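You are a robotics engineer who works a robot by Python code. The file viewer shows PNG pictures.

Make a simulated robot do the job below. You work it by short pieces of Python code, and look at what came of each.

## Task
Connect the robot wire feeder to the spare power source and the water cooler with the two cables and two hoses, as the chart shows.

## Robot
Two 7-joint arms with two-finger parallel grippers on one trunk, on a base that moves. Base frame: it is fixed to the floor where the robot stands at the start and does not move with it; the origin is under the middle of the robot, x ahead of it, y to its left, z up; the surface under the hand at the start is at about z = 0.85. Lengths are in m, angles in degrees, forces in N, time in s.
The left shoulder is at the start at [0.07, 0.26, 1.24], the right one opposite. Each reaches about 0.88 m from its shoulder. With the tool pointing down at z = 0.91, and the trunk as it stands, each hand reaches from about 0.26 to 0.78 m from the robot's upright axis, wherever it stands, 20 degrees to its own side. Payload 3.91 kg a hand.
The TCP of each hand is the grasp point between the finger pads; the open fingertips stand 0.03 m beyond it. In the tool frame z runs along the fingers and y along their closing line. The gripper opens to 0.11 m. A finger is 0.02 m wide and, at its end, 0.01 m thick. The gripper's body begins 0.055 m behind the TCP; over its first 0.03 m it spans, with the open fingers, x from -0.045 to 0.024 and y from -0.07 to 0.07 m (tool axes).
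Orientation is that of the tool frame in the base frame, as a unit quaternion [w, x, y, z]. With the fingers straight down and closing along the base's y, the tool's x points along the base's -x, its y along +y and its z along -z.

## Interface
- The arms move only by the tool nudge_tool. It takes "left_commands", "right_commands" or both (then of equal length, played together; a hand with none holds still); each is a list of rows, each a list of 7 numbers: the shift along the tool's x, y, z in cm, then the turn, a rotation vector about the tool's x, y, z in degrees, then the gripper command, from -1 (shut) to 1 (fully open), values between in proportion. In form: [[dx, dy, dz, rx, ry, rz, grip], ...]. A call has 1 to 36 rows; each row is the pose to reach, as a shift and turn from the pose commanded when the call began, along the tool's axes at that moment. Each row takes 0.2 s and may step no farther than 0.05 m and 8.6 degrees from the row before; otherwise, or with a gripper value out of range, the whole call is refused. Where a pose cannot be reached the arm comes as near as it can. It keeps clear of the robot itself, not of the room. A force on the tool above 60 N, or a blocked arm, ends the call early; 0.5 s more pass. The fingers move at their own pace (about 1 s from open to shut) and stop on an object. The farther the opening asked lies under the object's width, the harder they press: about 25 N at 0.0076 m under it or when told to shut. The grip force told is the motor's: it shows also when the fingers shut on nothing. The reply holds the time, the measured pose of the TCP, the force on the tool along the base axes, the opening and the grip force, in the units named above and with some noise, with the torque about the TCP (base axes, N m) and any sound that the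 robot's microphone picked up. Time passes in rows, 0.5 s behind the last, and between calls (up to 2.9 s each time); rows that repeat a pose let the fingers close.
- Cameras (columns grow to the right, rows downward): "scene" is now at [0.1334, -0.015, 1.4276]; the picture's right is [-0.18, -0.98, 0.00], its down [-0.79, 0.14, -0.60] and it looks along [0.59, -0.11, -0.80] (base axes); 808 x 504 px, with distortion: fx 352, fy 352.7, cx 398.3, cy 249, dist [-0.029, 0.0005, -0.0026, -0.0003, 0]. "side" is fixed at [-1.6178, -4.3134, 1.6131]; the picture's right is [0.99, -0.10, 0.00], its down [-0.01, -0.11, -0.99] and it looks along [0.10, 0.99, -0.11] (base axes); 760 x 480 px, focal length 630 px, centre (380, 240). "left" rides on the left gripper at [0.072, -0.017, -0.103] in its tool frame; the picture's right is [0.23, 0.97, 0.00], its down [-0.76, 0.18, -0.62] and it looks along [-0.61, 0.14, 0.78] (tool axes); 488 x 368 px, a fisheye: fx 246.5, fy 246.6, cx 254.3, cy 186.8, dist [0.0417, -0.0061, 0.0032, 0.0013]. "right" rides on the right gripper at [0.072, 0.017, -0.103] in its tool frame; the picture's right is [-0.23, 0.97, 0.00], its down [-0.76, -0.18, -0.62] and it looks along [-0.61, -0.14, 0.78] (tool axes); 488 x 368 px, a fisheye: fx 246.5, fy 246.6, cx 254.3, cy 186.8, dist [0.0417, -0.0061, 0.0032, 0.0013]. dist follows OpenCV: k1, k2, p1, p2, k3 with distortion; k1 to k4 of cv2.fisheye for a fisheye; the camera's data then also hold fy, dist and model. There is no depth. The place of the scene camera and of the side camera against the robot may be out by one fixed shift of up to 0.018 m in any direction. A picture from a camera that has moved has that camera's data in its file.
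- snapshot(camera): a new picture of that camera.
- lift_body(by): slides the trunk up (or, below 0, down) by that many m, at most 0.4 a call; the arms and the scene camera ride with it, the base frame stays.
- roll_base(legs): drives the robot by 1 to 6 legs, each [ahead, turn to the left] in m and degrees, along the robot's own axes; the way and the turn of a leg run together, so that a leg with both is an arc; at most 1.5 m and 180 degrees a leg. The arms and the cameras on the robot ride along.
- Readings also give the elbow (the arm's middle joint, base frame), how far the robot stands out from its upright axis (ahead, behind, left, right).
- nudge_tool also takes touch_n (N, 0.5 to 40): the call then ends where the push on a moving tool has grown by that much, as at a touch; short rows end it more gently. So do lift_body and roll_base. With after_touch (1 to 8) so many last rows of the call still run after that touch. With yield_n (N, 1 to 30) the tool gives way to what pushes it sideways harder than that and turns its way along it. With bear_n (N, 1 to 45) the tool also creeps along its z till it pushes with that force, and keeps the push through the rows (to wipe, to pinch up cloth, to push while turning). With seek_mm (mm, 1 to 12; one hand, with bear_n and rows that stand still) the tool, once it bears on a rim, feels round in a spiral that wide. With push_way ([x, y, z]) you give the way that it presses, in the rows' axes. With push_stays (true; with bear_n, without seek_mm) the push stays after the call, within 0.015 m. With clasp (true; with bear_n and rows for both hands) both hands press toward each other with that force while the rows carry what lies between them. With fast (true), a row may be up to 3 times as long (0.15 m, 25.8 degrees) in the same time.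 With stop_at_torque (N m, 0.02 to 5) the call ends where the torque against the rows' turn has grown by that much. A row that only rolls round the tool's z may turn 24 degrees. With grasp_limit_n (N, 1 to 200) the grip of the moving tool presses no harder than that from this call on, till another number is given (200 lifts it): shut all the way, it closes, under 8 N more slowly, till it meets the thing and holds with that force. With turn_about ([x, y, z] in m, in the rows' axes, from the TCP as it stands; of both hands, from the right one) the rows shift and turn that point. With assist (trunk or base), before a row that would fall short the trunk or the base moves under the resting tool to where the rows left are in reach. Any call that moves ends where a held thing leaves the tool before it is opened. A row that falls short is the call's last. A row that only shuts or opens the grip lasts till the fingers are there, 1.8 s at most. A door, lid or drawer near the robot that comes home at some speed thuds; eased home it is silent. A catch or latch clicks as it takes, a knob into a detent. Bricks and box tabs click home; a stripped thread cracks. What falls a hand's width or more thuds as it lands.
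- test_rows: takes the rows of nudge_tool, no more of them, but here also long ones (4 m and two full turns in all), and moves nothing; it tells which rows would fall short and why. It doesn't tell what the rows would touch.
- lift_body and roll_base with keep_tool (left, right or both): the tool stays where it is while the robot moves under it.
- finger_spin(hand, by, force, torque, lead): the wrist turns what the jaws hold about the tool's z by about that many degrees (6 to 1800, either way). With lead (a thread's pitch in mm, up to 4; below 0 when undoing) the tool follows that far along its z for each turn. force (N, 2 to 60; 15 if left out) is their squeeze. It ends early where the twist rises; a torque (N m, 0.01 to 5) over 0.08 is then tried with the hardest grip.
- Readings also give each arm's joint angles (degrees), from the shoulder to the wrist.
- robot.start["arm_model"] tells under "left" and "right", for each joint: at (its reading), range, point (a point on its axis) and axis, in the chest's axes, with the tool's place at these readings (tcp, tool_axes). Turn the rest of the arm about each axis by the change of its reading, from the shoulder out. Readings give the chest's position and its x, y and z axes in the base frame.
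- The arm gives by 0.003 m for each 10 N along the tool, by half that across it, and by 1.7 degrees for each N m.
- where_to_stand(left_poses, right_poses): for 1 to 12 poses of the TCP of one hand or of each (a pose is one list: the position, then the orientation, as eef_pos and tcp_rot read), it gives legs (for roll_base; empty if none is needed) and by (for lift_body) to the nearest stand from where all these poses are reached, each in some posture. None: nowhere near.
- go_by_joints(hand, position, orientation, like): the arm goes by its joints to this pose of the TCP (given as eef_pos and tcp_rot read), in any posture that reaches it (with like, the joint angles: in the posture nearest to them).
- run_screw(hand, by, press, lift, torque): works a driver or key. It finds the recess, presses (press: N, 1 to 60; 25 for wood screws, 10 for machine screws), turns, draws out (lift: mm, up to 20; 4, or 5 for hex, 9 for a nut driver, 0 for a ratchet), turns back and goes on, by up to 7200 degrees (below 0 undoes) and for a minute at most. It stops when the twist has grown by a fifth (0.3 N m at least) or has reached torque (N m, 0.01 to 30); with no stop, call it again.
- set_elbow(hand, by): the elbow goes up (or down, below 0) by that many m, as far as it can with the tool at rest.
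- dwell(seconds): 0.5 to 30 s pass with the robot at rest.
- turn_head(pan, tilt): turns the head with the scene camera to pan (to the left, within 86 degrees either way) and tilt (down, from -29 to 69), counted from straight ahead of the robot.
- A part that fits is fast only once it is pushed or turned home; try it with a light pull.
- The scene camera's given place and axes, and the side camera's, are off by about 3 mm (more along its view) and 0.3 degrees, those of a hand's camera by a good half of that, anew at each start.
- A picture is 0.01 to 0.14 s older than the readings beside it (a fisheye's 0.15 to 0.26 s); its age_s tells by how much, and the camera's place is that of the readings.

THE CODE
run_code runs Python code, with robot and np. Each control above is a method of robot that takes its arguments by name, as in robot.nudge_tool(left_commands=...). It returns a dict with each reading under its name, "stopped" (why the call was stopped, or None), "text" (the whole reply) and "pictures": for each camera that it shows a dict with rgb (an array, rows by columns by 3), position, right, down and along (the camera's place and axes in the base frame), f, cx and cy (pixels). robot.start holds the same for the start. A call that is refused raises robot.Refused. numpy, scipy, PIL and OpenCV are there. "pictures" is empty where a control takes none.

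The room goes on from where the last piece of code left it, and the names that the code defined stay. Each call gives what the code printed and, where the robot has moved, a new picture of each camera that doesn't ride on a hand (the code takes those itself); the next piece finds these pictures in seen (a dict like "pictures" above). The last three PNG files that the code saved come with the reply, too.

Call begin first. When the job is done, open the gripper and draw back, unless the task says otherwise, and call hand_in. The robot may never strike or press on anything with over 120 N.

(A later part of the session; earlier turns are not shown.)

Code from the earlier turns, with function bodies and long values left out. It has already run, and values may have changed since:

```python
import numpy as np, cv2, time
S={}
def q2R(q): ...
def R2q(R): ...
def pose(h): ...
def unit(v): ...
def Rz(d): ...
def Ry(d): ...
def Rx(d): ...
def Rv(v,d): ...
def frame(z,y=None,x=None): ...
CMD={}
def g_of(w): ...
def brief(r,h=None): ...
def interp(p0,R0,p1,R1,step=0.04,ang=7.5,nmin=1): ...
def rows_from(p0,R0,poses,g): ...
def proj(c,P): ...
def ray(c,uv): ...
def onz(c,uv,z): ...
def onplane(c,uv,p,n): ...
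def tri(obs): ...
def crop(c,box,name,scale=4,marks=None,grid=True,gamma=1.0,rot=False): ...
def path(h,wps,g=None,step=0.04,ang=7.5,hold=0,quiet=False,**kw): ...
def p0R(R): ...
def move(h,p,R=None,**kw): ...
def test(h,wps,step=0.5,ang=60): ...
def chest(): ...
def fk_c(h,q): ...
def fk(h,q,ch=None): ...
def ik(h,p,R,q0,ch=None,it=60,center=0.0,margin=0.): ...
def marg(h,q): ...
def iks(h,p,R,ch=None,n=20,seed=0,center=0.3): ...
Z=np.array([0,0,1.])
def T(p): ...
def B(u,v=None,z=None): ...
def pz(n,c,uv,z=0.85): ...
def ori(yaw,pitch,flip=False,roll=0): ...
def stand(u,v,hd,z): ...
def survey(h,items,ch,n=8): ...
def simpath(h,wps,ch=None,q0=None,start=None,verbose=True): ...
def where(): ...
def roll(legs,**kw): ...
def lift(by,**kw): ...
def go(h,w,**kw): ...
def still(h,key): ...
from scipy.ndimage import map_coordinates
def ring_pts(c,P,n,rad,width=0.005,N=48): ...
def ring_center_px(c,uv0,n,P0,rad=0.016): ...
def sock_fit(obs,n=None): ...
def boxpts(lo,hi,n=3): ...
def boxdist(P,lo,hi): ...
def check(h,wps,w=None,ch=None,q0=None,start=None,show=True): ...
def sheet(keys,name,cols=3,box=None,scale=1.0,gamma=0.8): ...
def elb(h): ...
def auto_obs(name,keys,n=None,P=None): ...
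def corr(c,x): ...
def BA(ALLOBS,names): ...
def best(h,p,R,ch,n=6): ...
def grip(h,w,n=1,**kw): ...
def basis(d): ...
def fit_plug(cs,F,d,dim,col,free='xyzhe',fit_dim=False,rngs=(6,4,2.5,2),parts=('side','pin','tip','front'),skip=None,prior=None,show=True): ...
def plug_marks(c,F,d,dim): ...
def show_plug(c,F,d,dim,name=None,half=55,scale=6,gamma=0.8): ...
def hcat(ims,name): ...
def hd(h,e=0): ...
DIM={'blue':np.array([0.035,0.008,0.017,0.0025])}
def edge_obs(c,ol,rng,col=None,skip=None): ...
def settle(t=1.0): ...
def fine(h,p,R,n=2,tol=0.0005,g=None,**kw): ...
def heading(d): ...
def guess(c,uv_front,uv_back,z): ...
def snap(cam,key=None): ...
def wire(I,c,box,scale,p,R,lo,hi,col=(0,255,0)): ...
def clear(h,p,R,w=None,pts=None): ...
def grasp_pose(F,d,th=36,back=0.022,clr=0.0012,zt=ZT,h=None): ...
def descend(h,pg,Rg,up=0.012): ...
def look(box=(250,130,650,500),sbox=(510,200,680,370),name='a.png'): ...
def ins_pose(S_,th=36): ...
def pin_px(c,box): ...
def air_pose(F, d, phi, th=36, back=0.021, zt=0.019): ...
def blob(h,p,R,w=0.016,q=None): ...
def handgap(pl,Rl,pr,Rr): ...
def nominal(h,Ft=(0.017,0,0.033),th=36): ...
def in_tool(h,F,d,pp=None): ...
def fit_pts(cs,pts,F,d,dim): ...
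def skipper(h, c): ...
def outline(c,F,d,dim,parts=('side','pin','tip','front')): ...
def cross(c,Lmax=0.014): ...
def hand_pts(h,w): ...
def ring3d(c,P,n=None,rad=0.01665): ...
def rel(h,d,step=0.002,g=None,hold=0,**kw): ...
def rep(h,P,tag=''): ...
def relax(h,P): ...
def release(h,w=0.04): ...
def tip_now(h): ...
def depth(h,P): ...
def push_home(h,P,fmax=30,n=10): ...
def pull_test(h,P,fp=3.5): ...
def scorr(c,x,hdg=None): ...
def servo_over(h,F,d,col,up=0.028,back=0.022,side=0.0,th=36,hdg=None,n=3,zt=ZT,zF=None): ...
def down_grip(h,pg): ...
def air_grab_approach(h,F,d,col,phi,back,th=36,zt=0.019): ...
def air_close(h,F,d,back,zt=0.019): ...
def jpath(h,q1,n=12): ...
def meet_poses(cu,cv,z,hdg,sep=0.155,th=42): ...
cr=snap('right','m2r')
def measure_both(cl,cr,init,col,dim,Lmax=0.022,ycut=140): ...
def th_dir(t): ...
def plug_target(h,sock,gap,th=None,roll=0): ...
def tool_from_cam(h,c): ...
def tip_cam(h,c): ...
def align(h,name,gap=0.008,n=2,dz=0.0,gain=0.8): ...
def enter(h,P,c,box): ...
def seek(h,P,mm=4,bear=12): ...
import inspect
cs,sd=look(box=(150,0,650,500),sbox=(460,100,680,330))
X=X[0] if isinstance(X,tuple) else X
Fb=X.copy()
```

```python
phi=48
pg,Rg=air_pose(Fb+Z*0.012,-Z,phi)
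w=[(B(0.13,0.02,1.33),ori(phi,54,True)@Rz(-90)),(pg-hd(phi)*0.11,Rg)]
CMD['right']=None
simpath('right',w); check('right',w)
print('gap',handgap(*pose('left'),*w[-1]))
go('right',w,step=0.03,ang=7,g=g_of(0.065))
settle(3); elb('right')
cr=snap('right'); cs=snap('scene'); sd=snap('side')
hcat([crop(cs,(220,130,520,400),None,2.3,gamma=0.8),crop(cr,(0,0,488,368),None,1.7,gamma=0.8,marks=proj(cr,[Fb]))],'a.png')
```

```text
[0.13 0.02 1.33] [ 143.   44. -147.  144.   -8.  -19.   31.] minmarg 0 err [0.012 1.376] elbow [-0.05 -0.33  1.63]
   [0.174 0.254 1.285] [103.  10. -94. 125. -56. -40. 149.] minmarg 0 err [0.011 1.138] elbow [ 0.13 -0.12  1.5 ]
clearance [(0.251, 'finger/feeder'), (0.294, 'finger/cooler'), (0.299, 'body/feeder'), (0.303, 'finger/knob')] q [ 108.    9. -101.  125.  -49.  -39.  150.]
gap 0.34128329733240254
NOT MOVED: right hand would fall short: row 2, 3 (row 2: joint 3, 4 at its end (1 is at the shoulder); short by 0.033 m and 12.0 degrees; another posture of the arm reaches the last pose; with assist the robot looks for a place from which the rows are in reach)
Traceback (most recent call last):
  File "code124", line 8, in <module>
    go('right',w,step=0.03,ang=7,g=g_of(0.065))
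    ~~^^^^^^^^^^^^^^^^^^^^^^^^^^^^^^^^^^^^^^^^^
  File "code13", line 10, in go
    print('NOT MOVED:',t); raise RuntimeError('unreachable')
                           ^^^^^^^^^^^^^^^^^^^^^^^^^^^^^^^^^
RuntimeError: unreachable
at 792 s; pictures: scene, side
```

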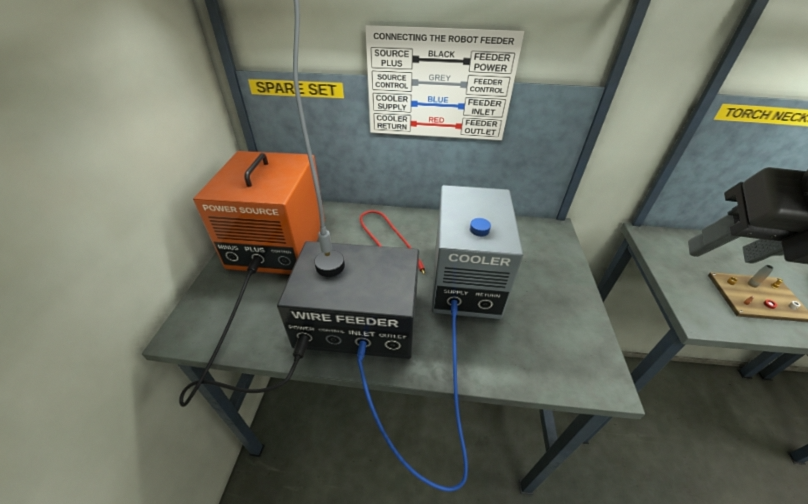

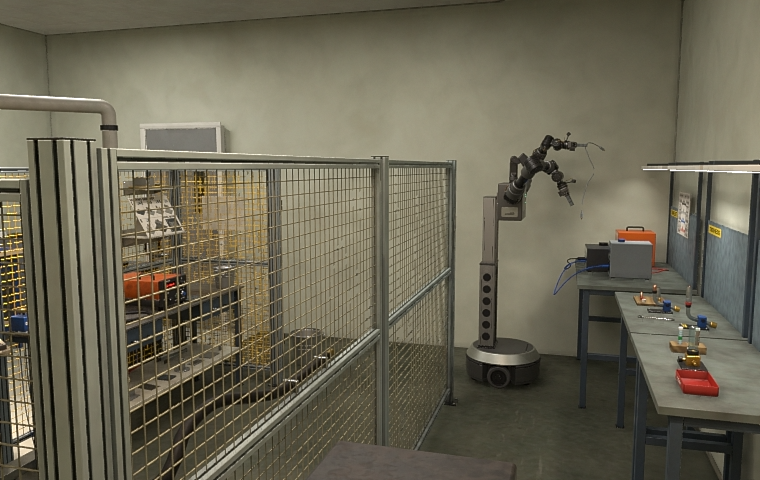

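```python
w=[(B(0.24,-0.02,1.33),ori(phi,50)),(B(0.22,0.10,1.30),ori(phi,54,True)@Rz(-90)),(pg-hd(phi)*0.11,Rg)]
simpath('right',w); check('right',w)
go('right',w,step=0.03,ang=7,g=g_of(0.065))
settle(3); elb('right')
cr=snap('right'); cs=snap('scene'); sd=snap('side')
hcat([crop(cs,(220,130,520,400),None,2.3,gamma=0.8),crop(cr,(0,0,488,368),None,1.7,gamma=0.8,marks=proj(cr,[Fb]))],'a.png')
```

```text
[ 0.24 -0.02  1.33] [104.  55. -90. 123. -49.  -5. -69.] minmarg 10 err [0.    0.003] elbow [-0.01 -0.38  1.47]
   [0.22 0.1  1.3 ] [ 94.  39. -83. 129. -52. -26.  33.] minmarg 15 err [0.    0.001] elbow [ 0.07 -0.3   1.44]
   [0.174 0.254 1.285] [101.  10. -91. 125. -59. -40. 148.] minmarg 14 err [0.    0.009] elbow [ 0.14 -0.12  1.48]
clearance [(0.247, 'finger/feeder'), (0.257, 'finger/cooler'), (0.283, 'finger/cap'), (0.299, 'body/feeder')] q [100.  10. -91. 125. -59. -40. 148.]
t=799.9 stopped=None
  right p=[0.2543, 0.1741, 1.2874] q=[0.444, -0.203, 0.867, 0.104] F=[0.8, 0.0, -0.1] T=[-0.03, 0.0, -0.01] open=0.0649 gf=0.0 j=[112.5, 7.7, -105.8, 125.7, -43.5, -38.6, 151.3]
  >> right joints allow a turn about the tool's z of: [20.0, -330.0]
right j [112.4, 7.7, -105.8, 125.7, -43.5, -38.7, 151.2] elbow [ 0.118 -0.107  1.549] left extent v 0.721
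at 803 s; pictures: scene, side, a.png
```

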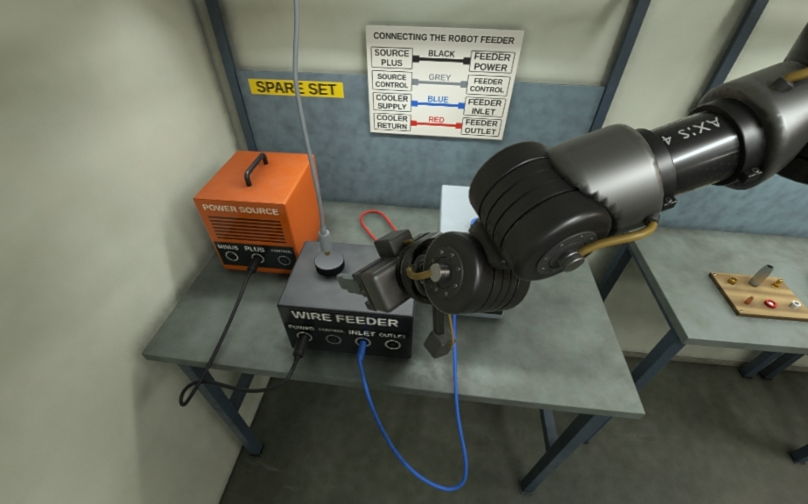

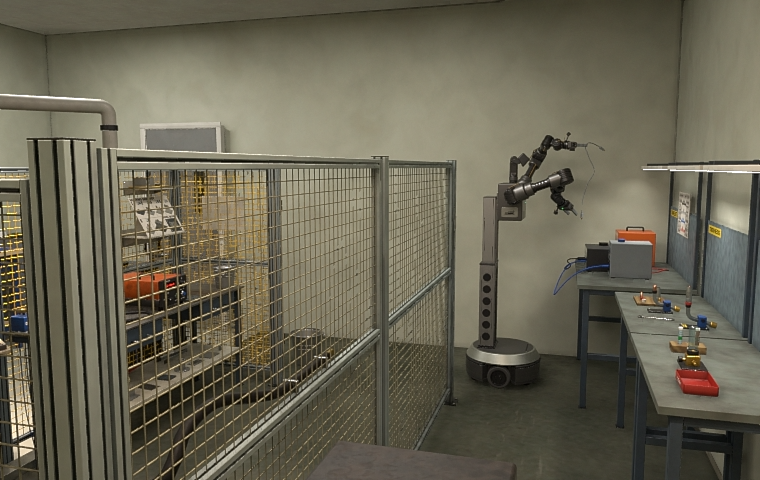

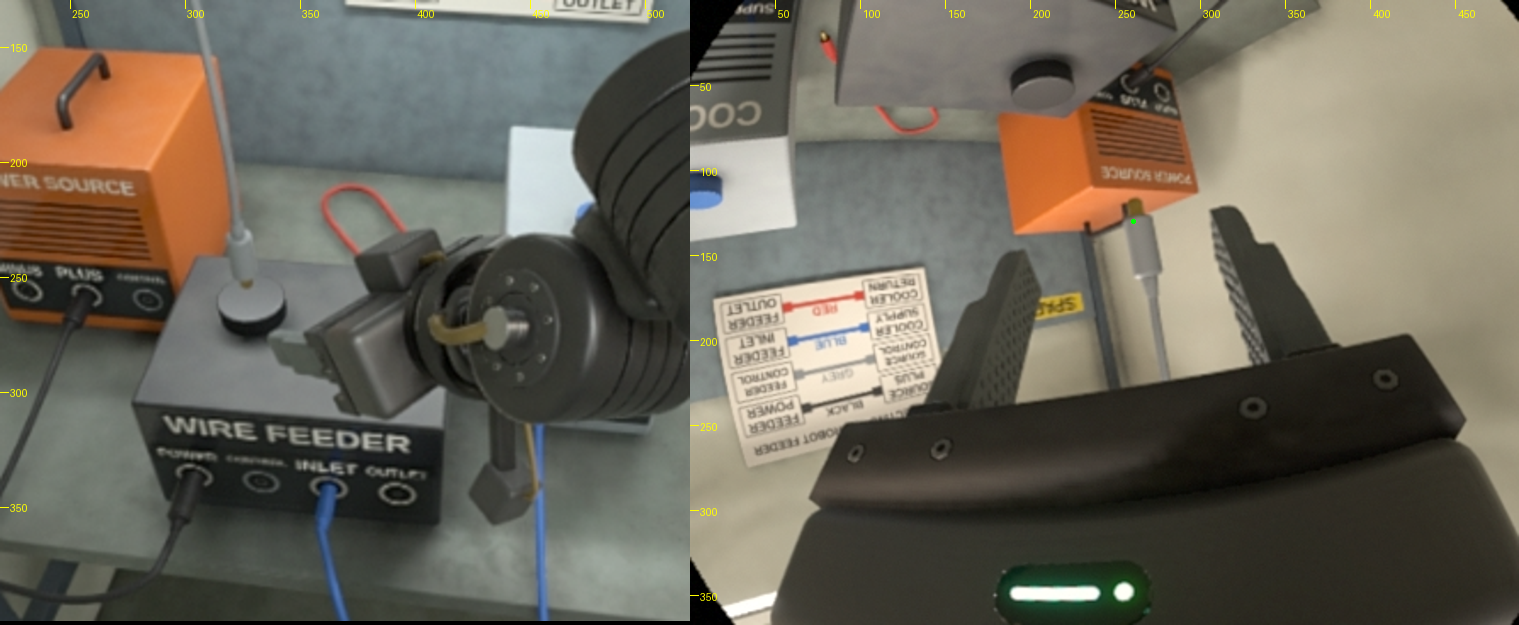

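```python
settle(4)
cr=snap('right'); cs=snap('scene')
hcat([crop(cs,(300,215,350,275),None,11,gamma=0.8),crop(cr,(225,105,305,195),None,7.4,gamma=0.8)],'a.png')
```

```text
at 807 s; pictures: scene, side, a.png
```

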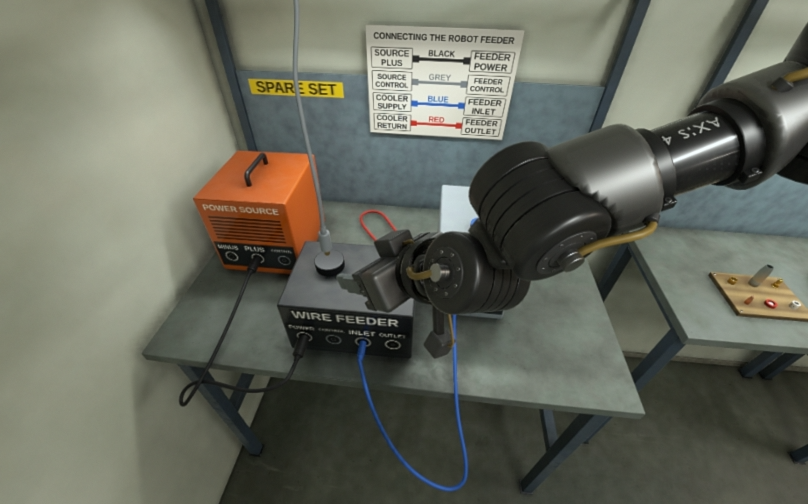

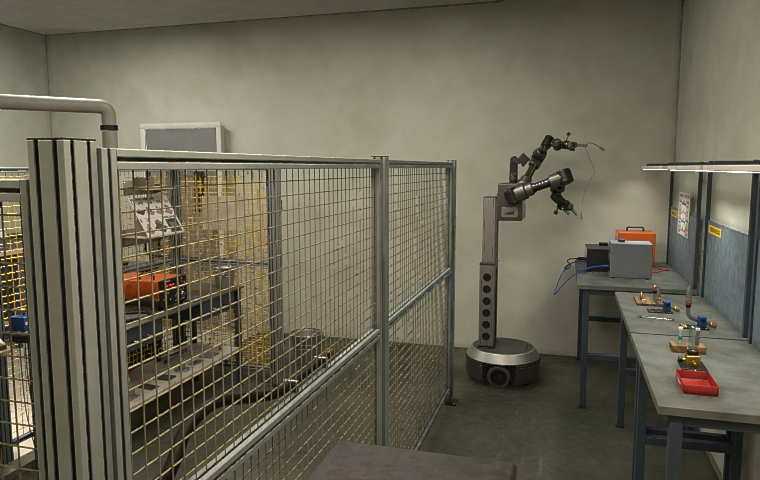

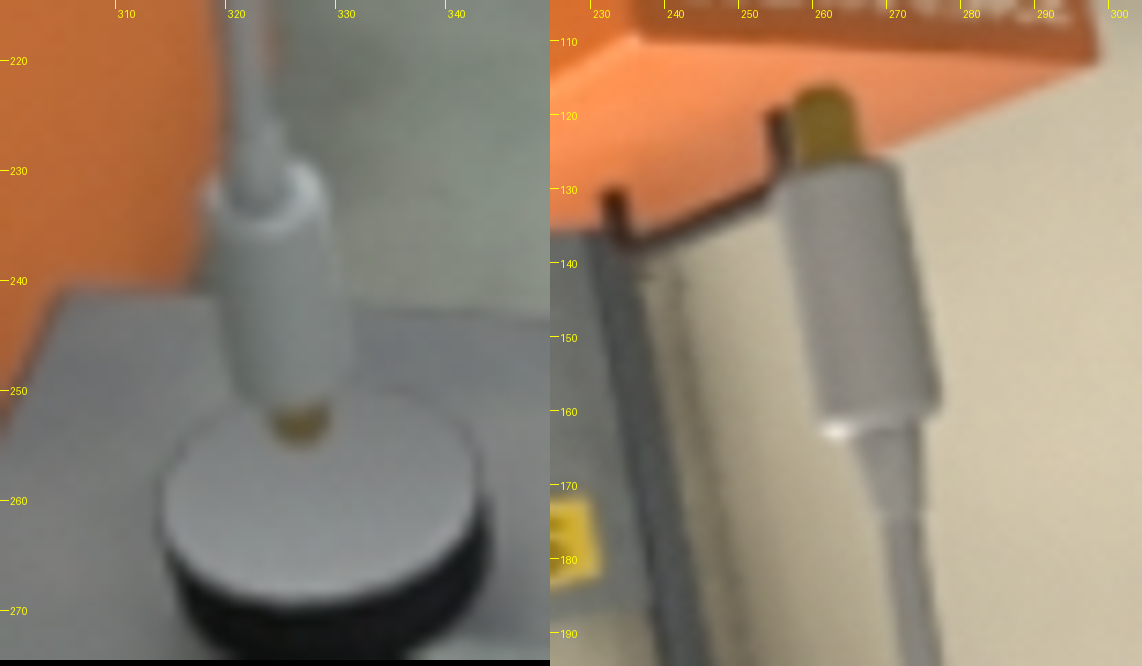

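```python
tp,e1=tri([(cs,(326.7,254.4)),(cr,(261.3,116.2))]); bk,e2=tri([(cs,(323.6,232.2)),(cr,(269,161))]); F,e3=tri([(cs,(325.9,248.7)),(cr,(263,127.5))])
print(T(tp),e1,T(bk),e2,T(F),e3,'L',np.linalg.norm(F-bk),'pin',np.linalg.norm(tp-F),'d',T(unit(tp-bk)))
D=np.linalg.norm(cr['position']-F); print('dist',D,'r',8.4/246.5*D,'rp',4.2/246.5*D)
DIM['grey']=[0.04,0.0095,0.014,0.0046]
d=unit(tp-bk)
hcat([show_plug(c,F,d,DIM['grey'],half=40,scale=7) for c in (cs,cr)],'a.png')
```

```text
[0.2511 0.3467 1.2283] [0.2, 0.3] [0.2518 0.3459 1.2748] [0.0, 0.1] [0.2519 0.3468 1.2401] [0.1, 0.2] L 0.03470911124711161 pin 0.01182475352517384 d [-0.0152  0.0176 -0.9997]
dist 0.2518190268712388 r 0.00858125689946615 rp 0.004290628449733075
at 807 s; pictures: a.png
```

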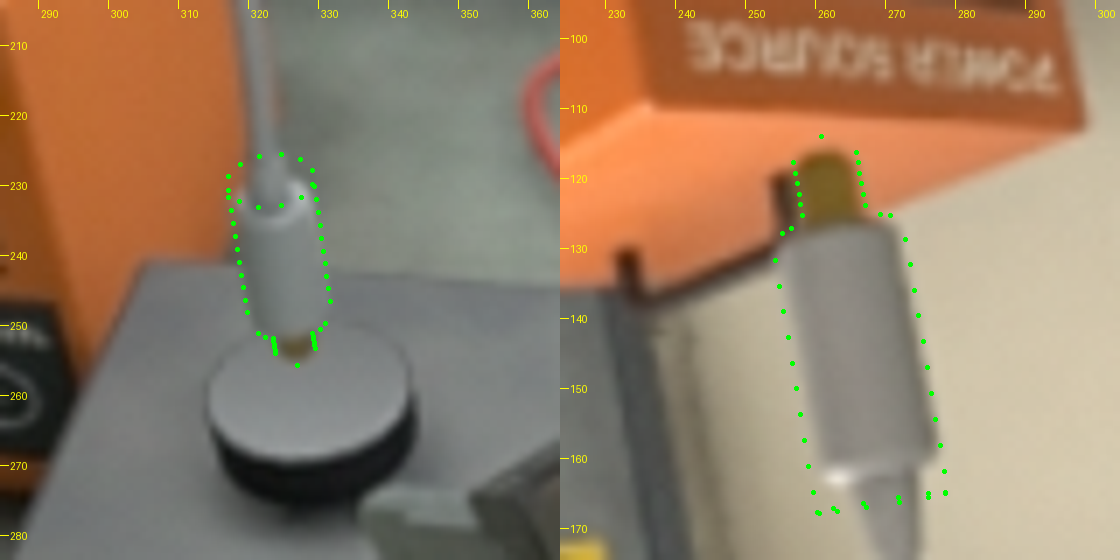

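```python
_edge_obs0=edge_obs
def edge_obs(c,ol,rng,col=None,skip=None):
    if col!='grey': return _edge_obs0(c,ol,rng,col,skip)
    im=c.get('lab')
    if im is None: im=c['lab']=cv2.GaussianBlur(cv2.cvtColor(c['rgb'].astype(np.float32)/255,cv2.COLOR_RGB2LAB),(0,0),0.5)
    res=[]; ts=np.arange(-rng-2,rng+2.01,0.25)
    for i,(P,Po,tag) in enumerate(ol):
        uv=proj(c,P); n=unit(proj(c,Po)-uv); q=uv+ts[:,None]*n
        if skip is not None and skip(uv,tag): continue
        if (q<1).any() or (q[:,0]>im.shape[1]-2).any() or (q[:,1]>im.shape[0]-2).any(): continue
        v=np.stack([map_coordinates(im[...,k],[q[:,1],q[:,0]],order=1) for k in range(3)],1)
        g=np.linalg.norm((v[:-6]-v[6:])*[1,1.5,1.5],axis=1); tt=(ts[:-6]+ts[6:])/2
        k=(g*np.exp(-0.5*(tt/(rng*1.2))**2)).argmax()
        while 0<k<len(g)-1 and max(g[k-1],g[k+1])>g[k]: k+=1 if g[k+1]>g[k-1] else -1
        if g[k]<4 or k in(0,len(g)-1): continue
        a=k;b=k
        while a>0 and g[a-1]>0.6*g[k] and g[a-1]<=g[a]: a-=1
        while b<len(g)-1 and g[b+1]>0.6*g[k] and g[b+1]<=g[b]: b+=1
        w=g[a:b+1]-0.6*g[k]
        res.append((i,uv+(tt[a:b+1]@w/w.sum())*n,n))
    return res
DIM['grey']=[0.036,0.0088,0.012,0.0043]
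F,d,dm=fit_plug([cs,cr],F,d,DIM['grey'],'grey',fit_dim=True,rngs=(2.5,2,2))
F,d,c=air_grab_approach('right',F,d,'grey',phi,0.021)
cs=snap('scene')
hcat([show_plug(x,F,d,DIM['grey'],half=70,scale=4.5) for x in (cs,c)],'a.png')
```

```text
F [0.2525 0.3469 1.2403] head -107.4 elev -88.5 dim [0.036  0.0087 0.0122 0.0045] n 64 med 0.18
clearance [(0.226, 'finger/feeder'), (0.227, 'finger/knob'), (0.267, 'body/feeder'), (0.27, 'finger/cooler')] q [ 95.   1. -90. 101. -50. -34. 129.]
F [0.2529 0.3452 1.2395] head -97.5 elev -88.9 dim [0.036  0.0088 0.012  0.0043] n 39 med 0.39
grasp point in tool [ 1.3 -0.5 17.3] want [0, 0.6, 19.0]
at 811 s; pictures: scene, side, a.png
```

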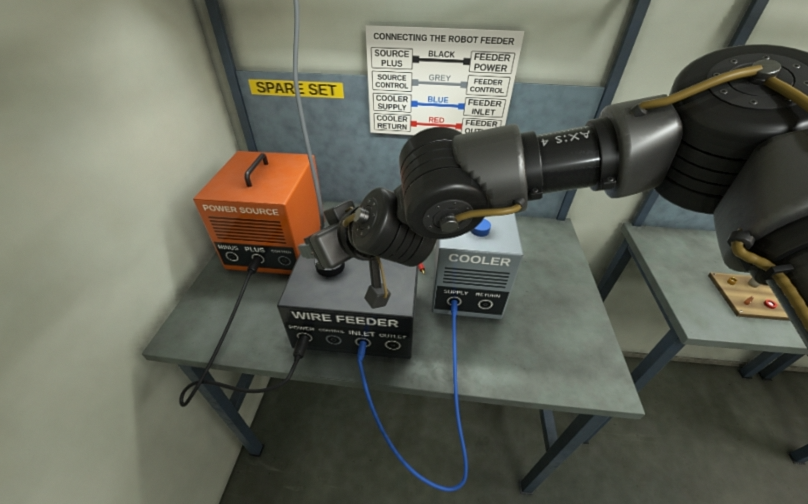

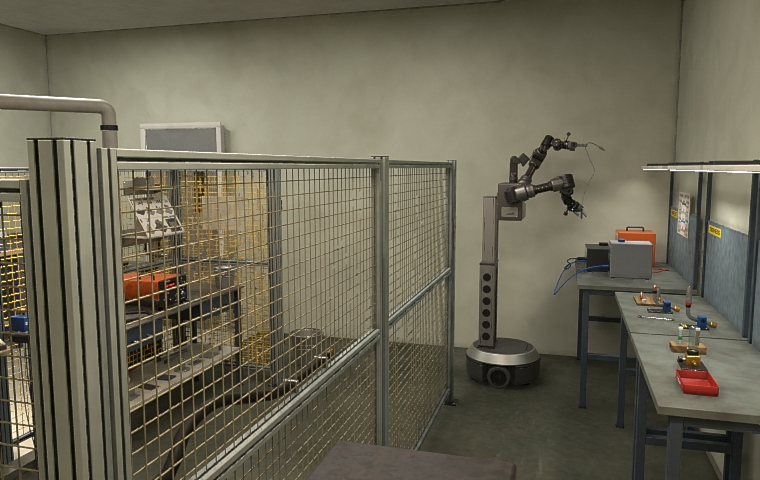

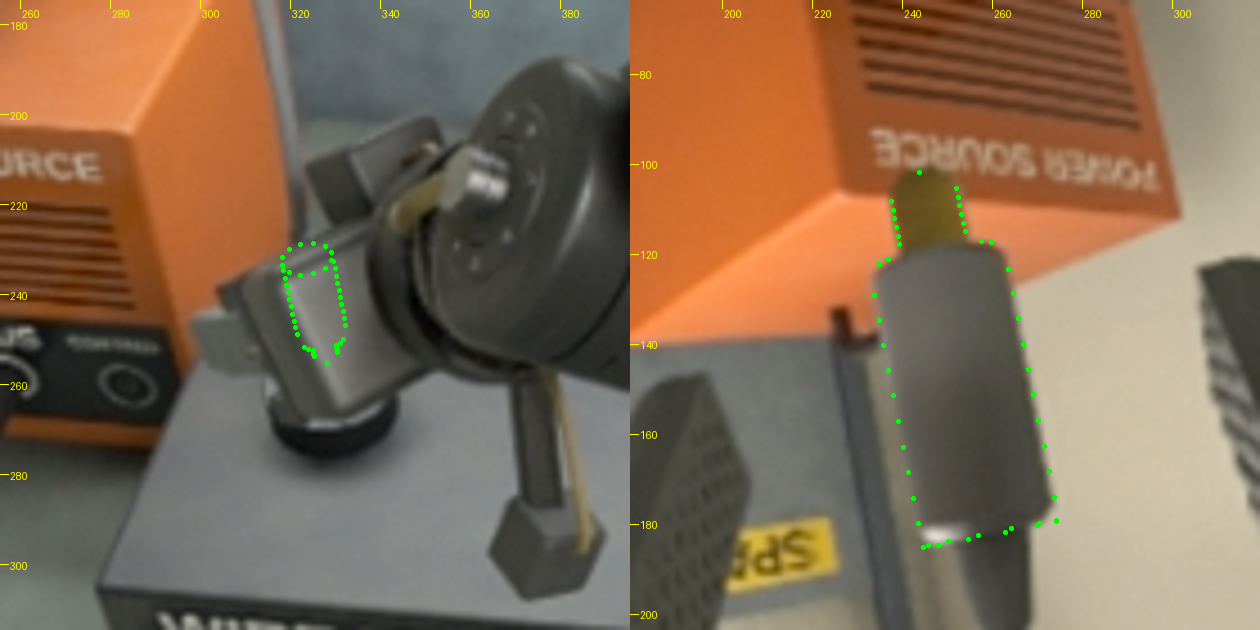

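```python
Fm=(F+B(0.2525,0.3469,1.2403))/2
c=air_close('right',Fm,-Z,0.022)
F1,d1,_=fit_plug([c],Fm,-Z,DIM['grey'],'grey',rngs=(4,2.5,2),skip=lambda uv,tag: tag=='side' and uv[1]>140)
in_tool('right',F1,d1)
show_plug(c,F1,d1,DIM['grey'],'a.png',half=70,scale=5)
```

```text
t=812.7 stopped=None
  right p=[0.3498, 0.2206, 1.2739] q=[0.437, -0.205, 0.87, 0.103] F=[0.5, -0.1, 0.4] T=[0.01, 0.03, 0.0] open=0.0164 gf=25.7 j=[106.4, -1.0, -105.3, 102.0, -37.9, -29.6, 137.8]
  >> right joints allow a turn about the tool's z of: [60.0, -170.0]
F [0.2516 0.3436 1.2416] head -143.1 elev -83.9 dim [0.036  0.0088 0.012  0.0043] n 24 med 0.26
    right F_t [18.5  1.6 29.1] theta 30.8 yaw 1.2 tip_t [33.3  1.9 37.9]
at 813 s; pictures: scene, side, a.png
```

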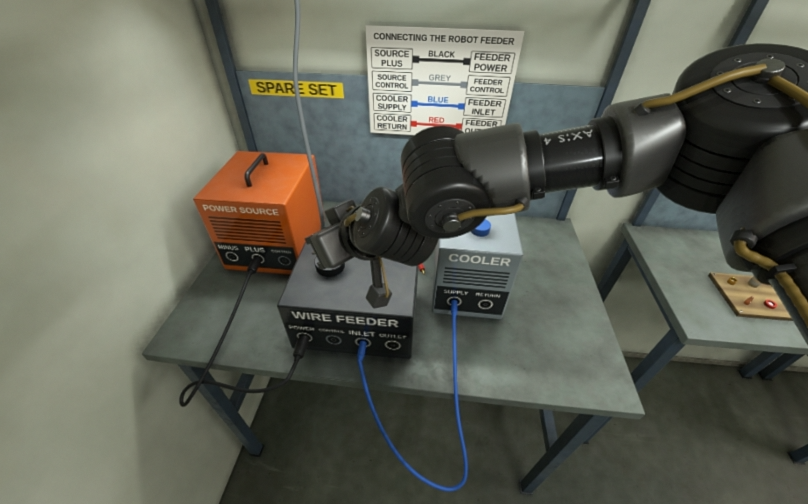

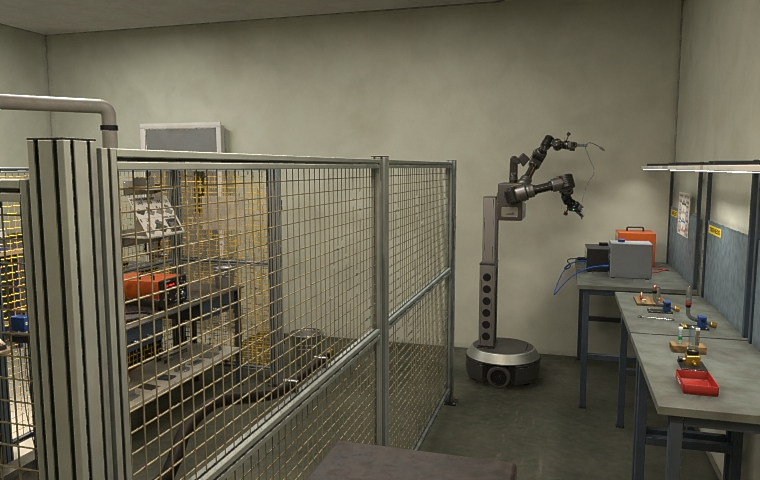

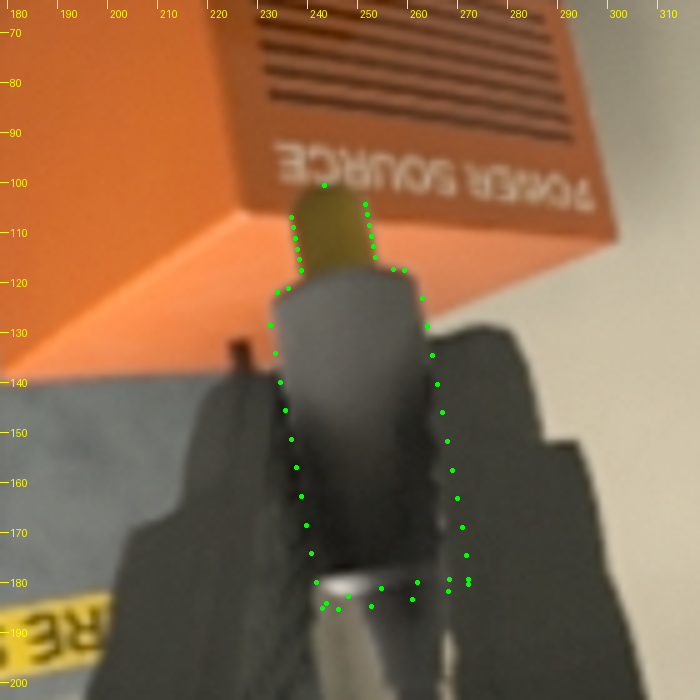

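```python
def simseq(seq,show=True):
    q={h:np.array(S[h+'_joint angles'],float) for h in('left','right')}
    P={h:pose(h) for h in q}
    for h,p,R in seq:
        mg=9; mm=999; we=0; md=0
        for pp,RR in interp(P[h][0],P[h][1],np.array(p,float),R,0.04,7.5):
            q[h],e,an=ik(h,pp,RR,q[h],None,it=20,center=0.1); we=max(we,e); mm=min(mm,marg(h,q[h])); P[h]=(pp,RR)
            A,ra=blob('left',*P['left'],q=q['left']); Bq,rb=blob('right',*P['right'],q=q['right'])
            mg=min(mg,(np.linalg.norm(A[:,None]-Bq[None],axis=2)-ra[:,None]-rb[None]).min()); md=max(md,np.linalg.norm(P['left'][0]-P['right'][0]))
        cl_=clear(h,P[h][0],P[h][1],None,fk(h,q[h])[2])[0]
        print(h,T(p).round(2),q[h].round(0),'marg',round(mm),'err %.3f gap %.3f dist %.2f'%(we,mg,md),'elbow',T(fk(h,q[h])[2][3]).round(2),cl_)
seq=[('left',B(0.25,0.46,1.58),ori(-10,72)),
('right',B(0.22,0.17,1.30),ori(48,54,True)@Rz(-90)),
('right',B(0.25,0.12,1.36),ori(48,50)),
('left',B(0.25,0.42,1.38),ori(-25,52)),
('right',B(0.25,0.08,1.58),ori(30,78)),
('left',B(0.24,0.24,1.38),ori(-48,54)),
('right',B(0.25,0.05,1.76),ori(15,100)),
('left',B(0.22,0.14,1.36),ori(-48,54)),
]
simseq(seq)
```

```text
left [0.25 0.46 1.58] [142.  53. -94. 126. -72. -18. -24.] marg 11 err 0.000 gap 0.188 dist 0.48 elbow [-0.06  0.73  1.61] (0.099, 'upper', 'wall')
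right [0.22 0.17 1.3 ] [ 98.  27. -89. 125. -51. -30.  41.] marg 19 err 0.000 gap 0.195 dist 0.40 elbow [ 0.11 -0.23  1.47] (0.259, 'finger', 'feeder')
right [0.25 0.12 1.36] [107.  33. -87. 119. -54. -13. -52.] marg 19 err 0.000 gap 0.289 dist 0.40 elbow [ 0.08 -0.26  1.52] (0.294, 'finger', 'cooler')
left [0.25 0.42 1.38] [119.  56. -95. 131. -62. -17. -37.] marg 12 err 0.000 gap 0.226 dist 0.38 elbow [-0.    0.73  1.53] (0.09, 'upper', 'wall')
right [0.25 0.08 1.58] [125.  37. -81. 122. -59. -27. -32.] marg 21 err 0.000 gap 0.231 dist 0.39 elbow [ 0.02 -0.29  1.61] (0.438, 'finger', 'lamp')
left [0.24 0.24 1.38] [110.  36. -88. 125. -53. -17. -46.] marg 13 err 0.000 gap 0.162 dist 0.36 elbow [0.09 0.63 1.53] (0.19, 'upper', 'wall')
right [0.25 0.05 1.76] [138.  32. -79. 109. -64. -40. -31.] marg 20 err 0.000 gap 0.181 dist 0.42 elbow [-0.02 -0.25  1.67] (0.452, 'finger', 'lamp')
left [0.22 0.14 1.36] [110.  19. -90. 121. -56. -26. -35.] marg 20 err 0.000 gap 0.201 dist 0.42 elbow [0.13 0.53 1.54] (0.295, 'upper', 'wall')
at 813 s; pictures: none, as the robot has not moved
```

```python
CMD.clear()
for h,p,R in seq[:4]:
    r=go(h,[(p,R)],step=0.025,ang=6,quiet=True); print(h,r['stopped'],S[h+'_opening'],S[h+'_joint angles'],S[h+'_wrist_force'])
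    assert r['stopped'] is None
settle(1); elb('left')
cs,sd=look(box=(100,0,650,500),sbox=(480,120,680,330))
```

```text
left None 0.0051 [147.2, 53.1, -100.5, 125.8, -69.0, -17.5, -23.9] [-0.9, 0.7, 0.4]
right None 0.0165 [119.7, 21.5, -120.1, 125.9, -23.6, -29.4, 44.6] [0.3, 0.3, -0.7]
right None 0.0165 [130.3, 27.2, -123.4, 120.3, -23.8, -10.4, -46.0] [1.2, 1.1, 0.1]
left None 0.0051 [127.9, 55.1, -107.6, 131.8, -55.1, -17.0, -36.9] [0.6, 0.5, -0.1]
left j [128.0, 55.0, -107.6, 131.9, -55.3, -17.0, -36.7] elbow [-0.013  0.732  1.557] left extent v 0.814
at 827 s; pictures: scene, side, a.png
```

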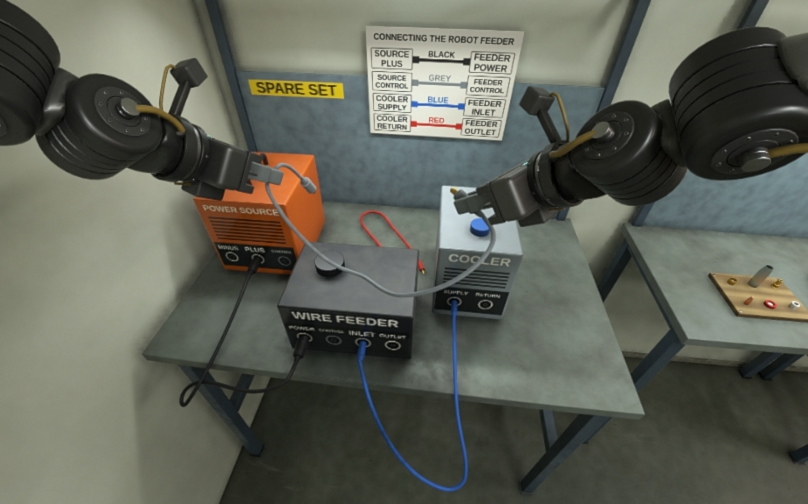

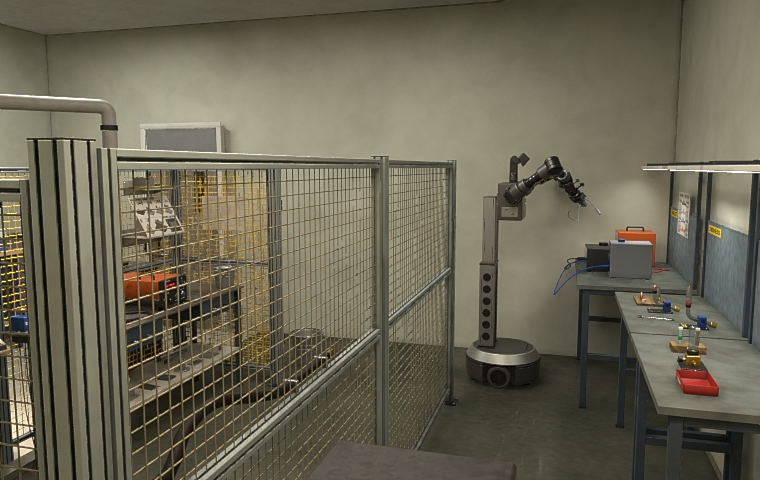

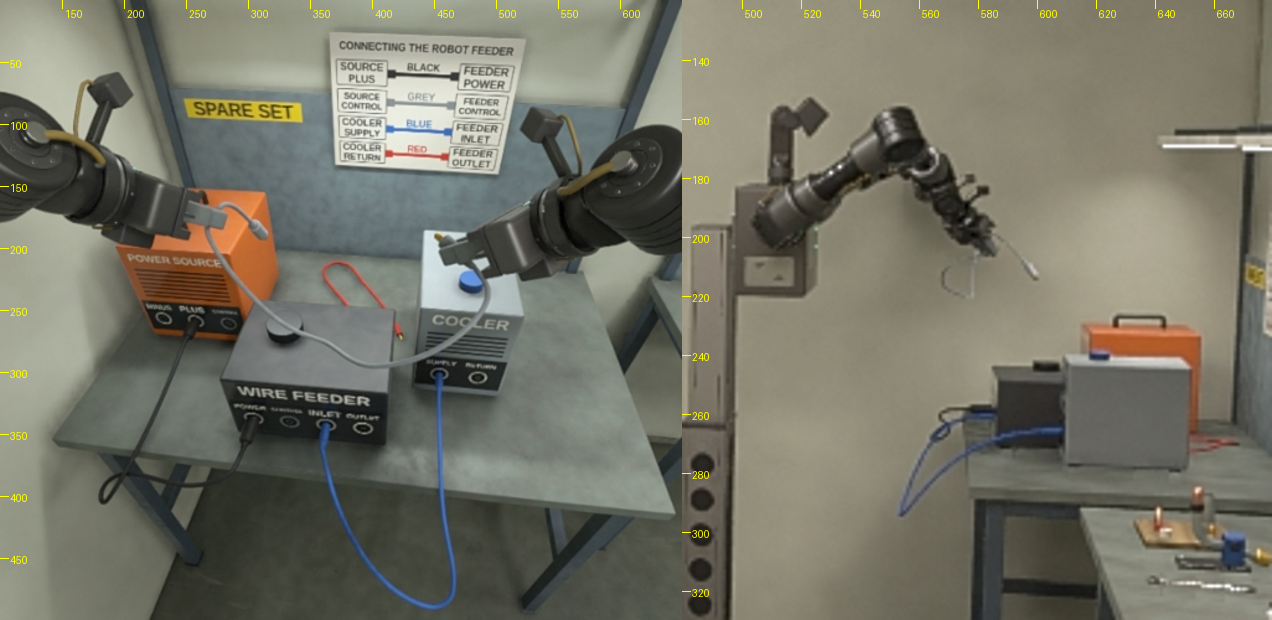

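```python
seq2=seq[4:7]+[('left',B(0.23,0.17,1.36),ori(-48,54,True)@Rz(90)),('left',B(0.23,0.09,1.33),ori(-48,54,True))]
simseq(seq2)
for h,p,R in seq2:
    r=go(h,[(p,R)],step=0.025,ang=6,quiet=True); print(h,r['stopped'],S[h+'_opening'],S[h+'_joint angles'],S[h+'_wrist_force'])
    assert r['stopped'] is None
settle(1); elb('left')
cs,sd=look(box=(200,0,750,500),sbox=(480,110,680,320))
```

```text
right [0.25 0.08 1.58] [128.  37. -85. 122. -56. -27. -32.] marg 20 err 0.000 gap 0.232 dist 0.39 elbow [ 0.01 -0.29  1.62] (0.438, 'finger', 'lamp')
left [0.24 0.24 1.38] [111.  36. -89. 125. -52. -17. -46.] marg 13 err 0.000 gap 0.162 dist 0.36 elbow [0.09 0.64 1.53] (0.19, 'upper', 'wall')
right [0.25 0.05 1.76] [138.  32. -80. 109. -64. -40. -31.] marg 20 err 0.000 gap 0.181 dist 0.42 elbow [-0.02 -0.26  1.67] (0.452, 'finger', 'lamp')
left [0.23 0.17 1.36] [108.  24. -88. 123. -56. -25.  50.] marg 19 err 0.000 gap 0.240 dist 0.42 elbow [0.13 0.56 1.53] (0.262, 'upper', 'wall')
left [0.23 0.09 1.33] [101.  11. -86. 114. -59. -32. 140.] marg 22 err 0.000 gap 0.219 dist 0.43 elbow [0.15 0.48 1.49] (0.282, 'finger', 'cooler')
right None 0.0165 [149.2, 33.9, -116.8, 123.3, -31.4, -24.6, -27.8] [-0.3, -0.3, -0.1]
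left None 0.0051 [119.4, 35.5, -101.2, 125.5, -43.3, -16.0, -44.4] [0.6, -0.9, -0.9]
right None 0.0164 [153.5, 31.0, -103.4, 110.3, -49.0, -35.0, -23.9] [-0.2, 0.8, -0.4]
left None 0.0051 [115.0, 24.1, -97.6, 122.9, -47.4, -23.3, 51.9] [-0.4, 0.0, -0.7]
left None 0.0051 [106.8, 11.5, -92.2, 114.6, -53.7, -29.9, 142.8] [1.0, -0.2, -0.1]
left j [106.8, 11.4, -92.2, 114.4, -53.7, -29.8, 142.5] elbow [0.143 0.478 1.524] left extent v 0.554
at 843 s; pictures: scene, side, a.png
```

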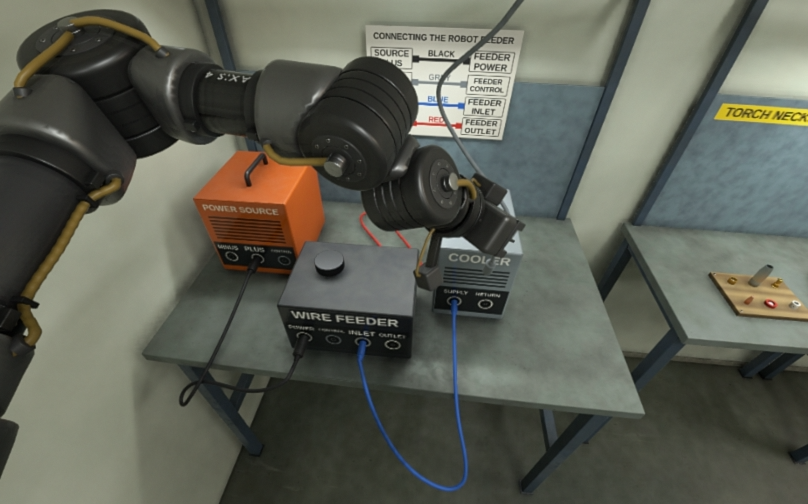

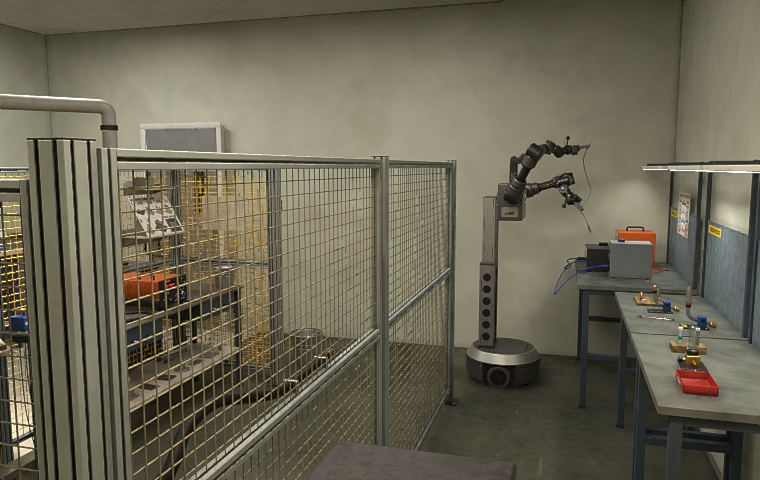

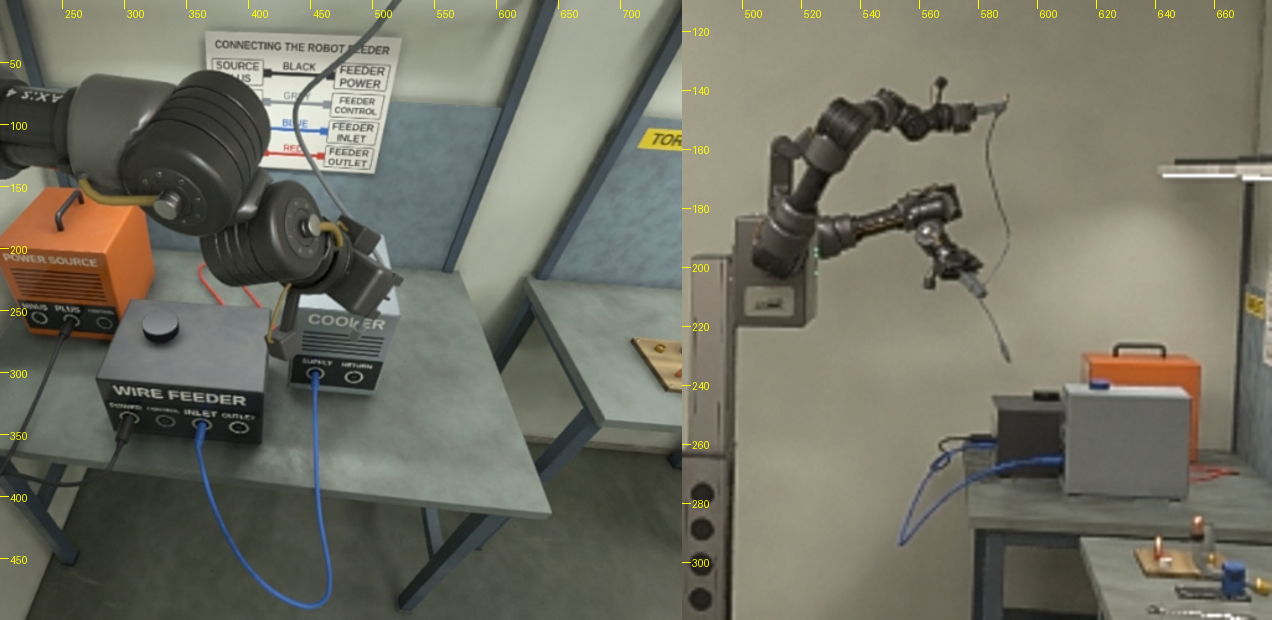

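```python
grip('left',0.07); settle(0.7); print(S['left_opening'],S['left_gripper_force'])
CMD.clear()
go('left',[(B(0.165,0.16,1.30),ori(-48,54,True))],step=0.015,touch_n=6,quiet=True)
go('right',[(B(0.26,0.04,1.86),ori(12,102))],step=0.012,ang=3)
settle(8)
cl=snap('left'); cs=snap('scene'); sd=snap('side')
hcat([crop(cs,(380,100,660,400),None,2.0,gamma=0.8),crop(cl,(0,0,488,368),None,1.63,gamma=0.8),crop(sd,(530,110,640,260),None,4,gamma=0.8)],'a.png')
```

```text
t=843.5 stopped=None
  left p=[0.2455, -0.0007, 1.3315] q=[0.373, 0.51, 0.731, -0.258] F=[0.5, 1.3, 0.4] T=[0.0, -0.01, -0.02] open=0.0701 gf=0.1 j=[106.7, 11.5, -92.2, 114.4, -53.7, -29.8, 142.5]
  >> left joints allow a turn about the tool's z of: [330.0, -30.0]
0.0701 0.0
t=851.1 stopped=None
  right p=[0.2553, -0.059, 1.8602] q=[0.066, 0.625, -0.052, 0.776] F=[0.2, 0.3, -0.9] T=[0.0, 0.0, 0.0] open=0.0164 gf=24.4 j=[154.7, 27.0, -98.8, 91.1, -49.7, -26.0, -35.2]
  >> right joints allow a turn about the tool's z of: [230.0, -150.0]
at 859 s; pictures: scene, side, a.png
```

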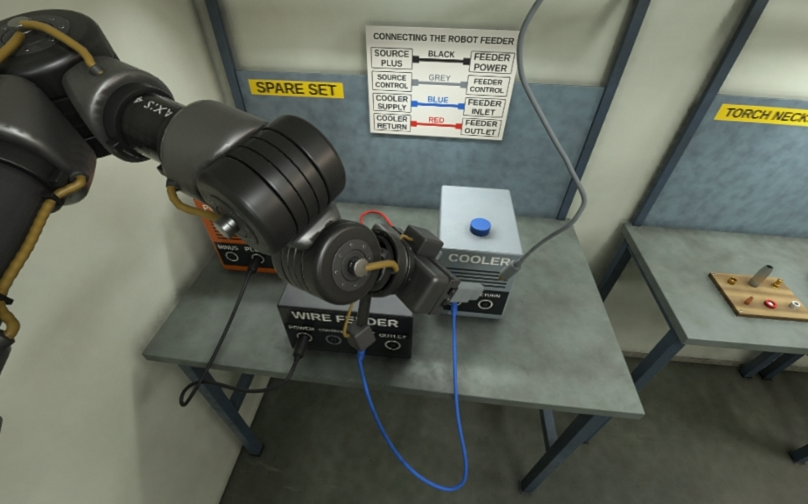

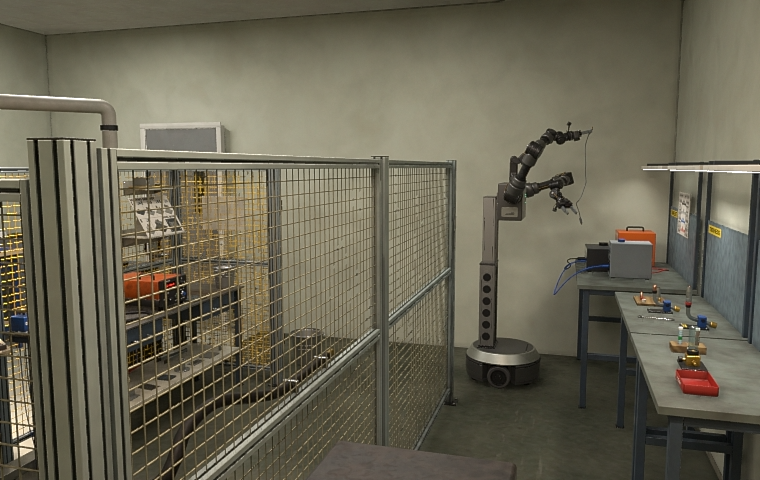

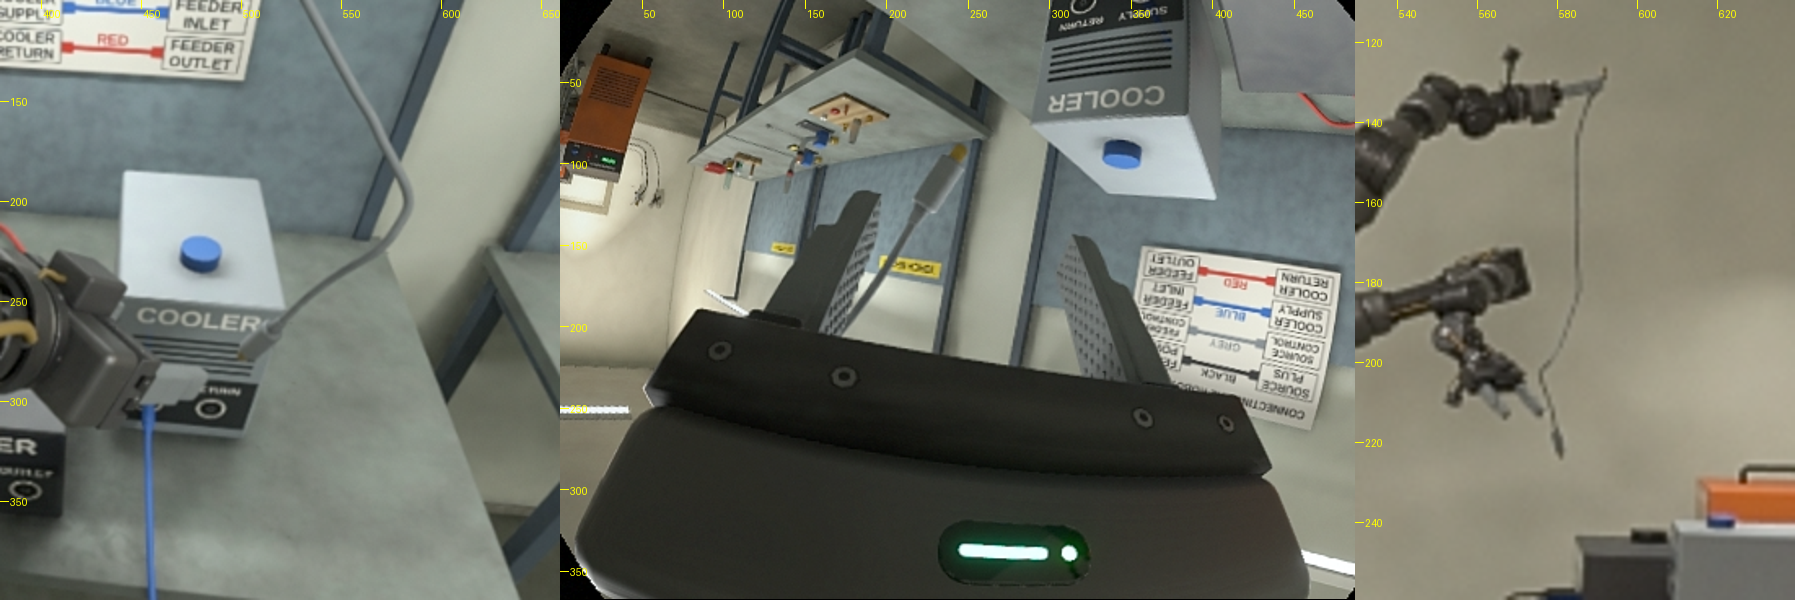

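```python
X,e=tri([(cs,(503,274)),(cl,(240,99))]); print(T(X),e)
go('left',[(B(0.165,0.16,1.25),ori(-48,54,True))],step=0.015,touch_n=6,quiet=True)
settle(5)
cl=snap('left'); cs=snap('scene')
u=proj(cs,X); v=proj(cl,X); print(u,v)
hcat([crop(cs,(u[0]-30,u[1]-35,u[0]+35,u[1]+25),None,10,gamma=0.8),crop(cl,(v[0]-50,v[1]-30,v[0]+40,v[1]+60),None,6.7,gamma=0.8)],'a.png')
```

```text
[0.2413 0.0606 1.2273] [0.0, 0.0]
[503.0057 274.0141] [229.4832 146.3141]
at 867 s; pictures: scene, side, a.png
```

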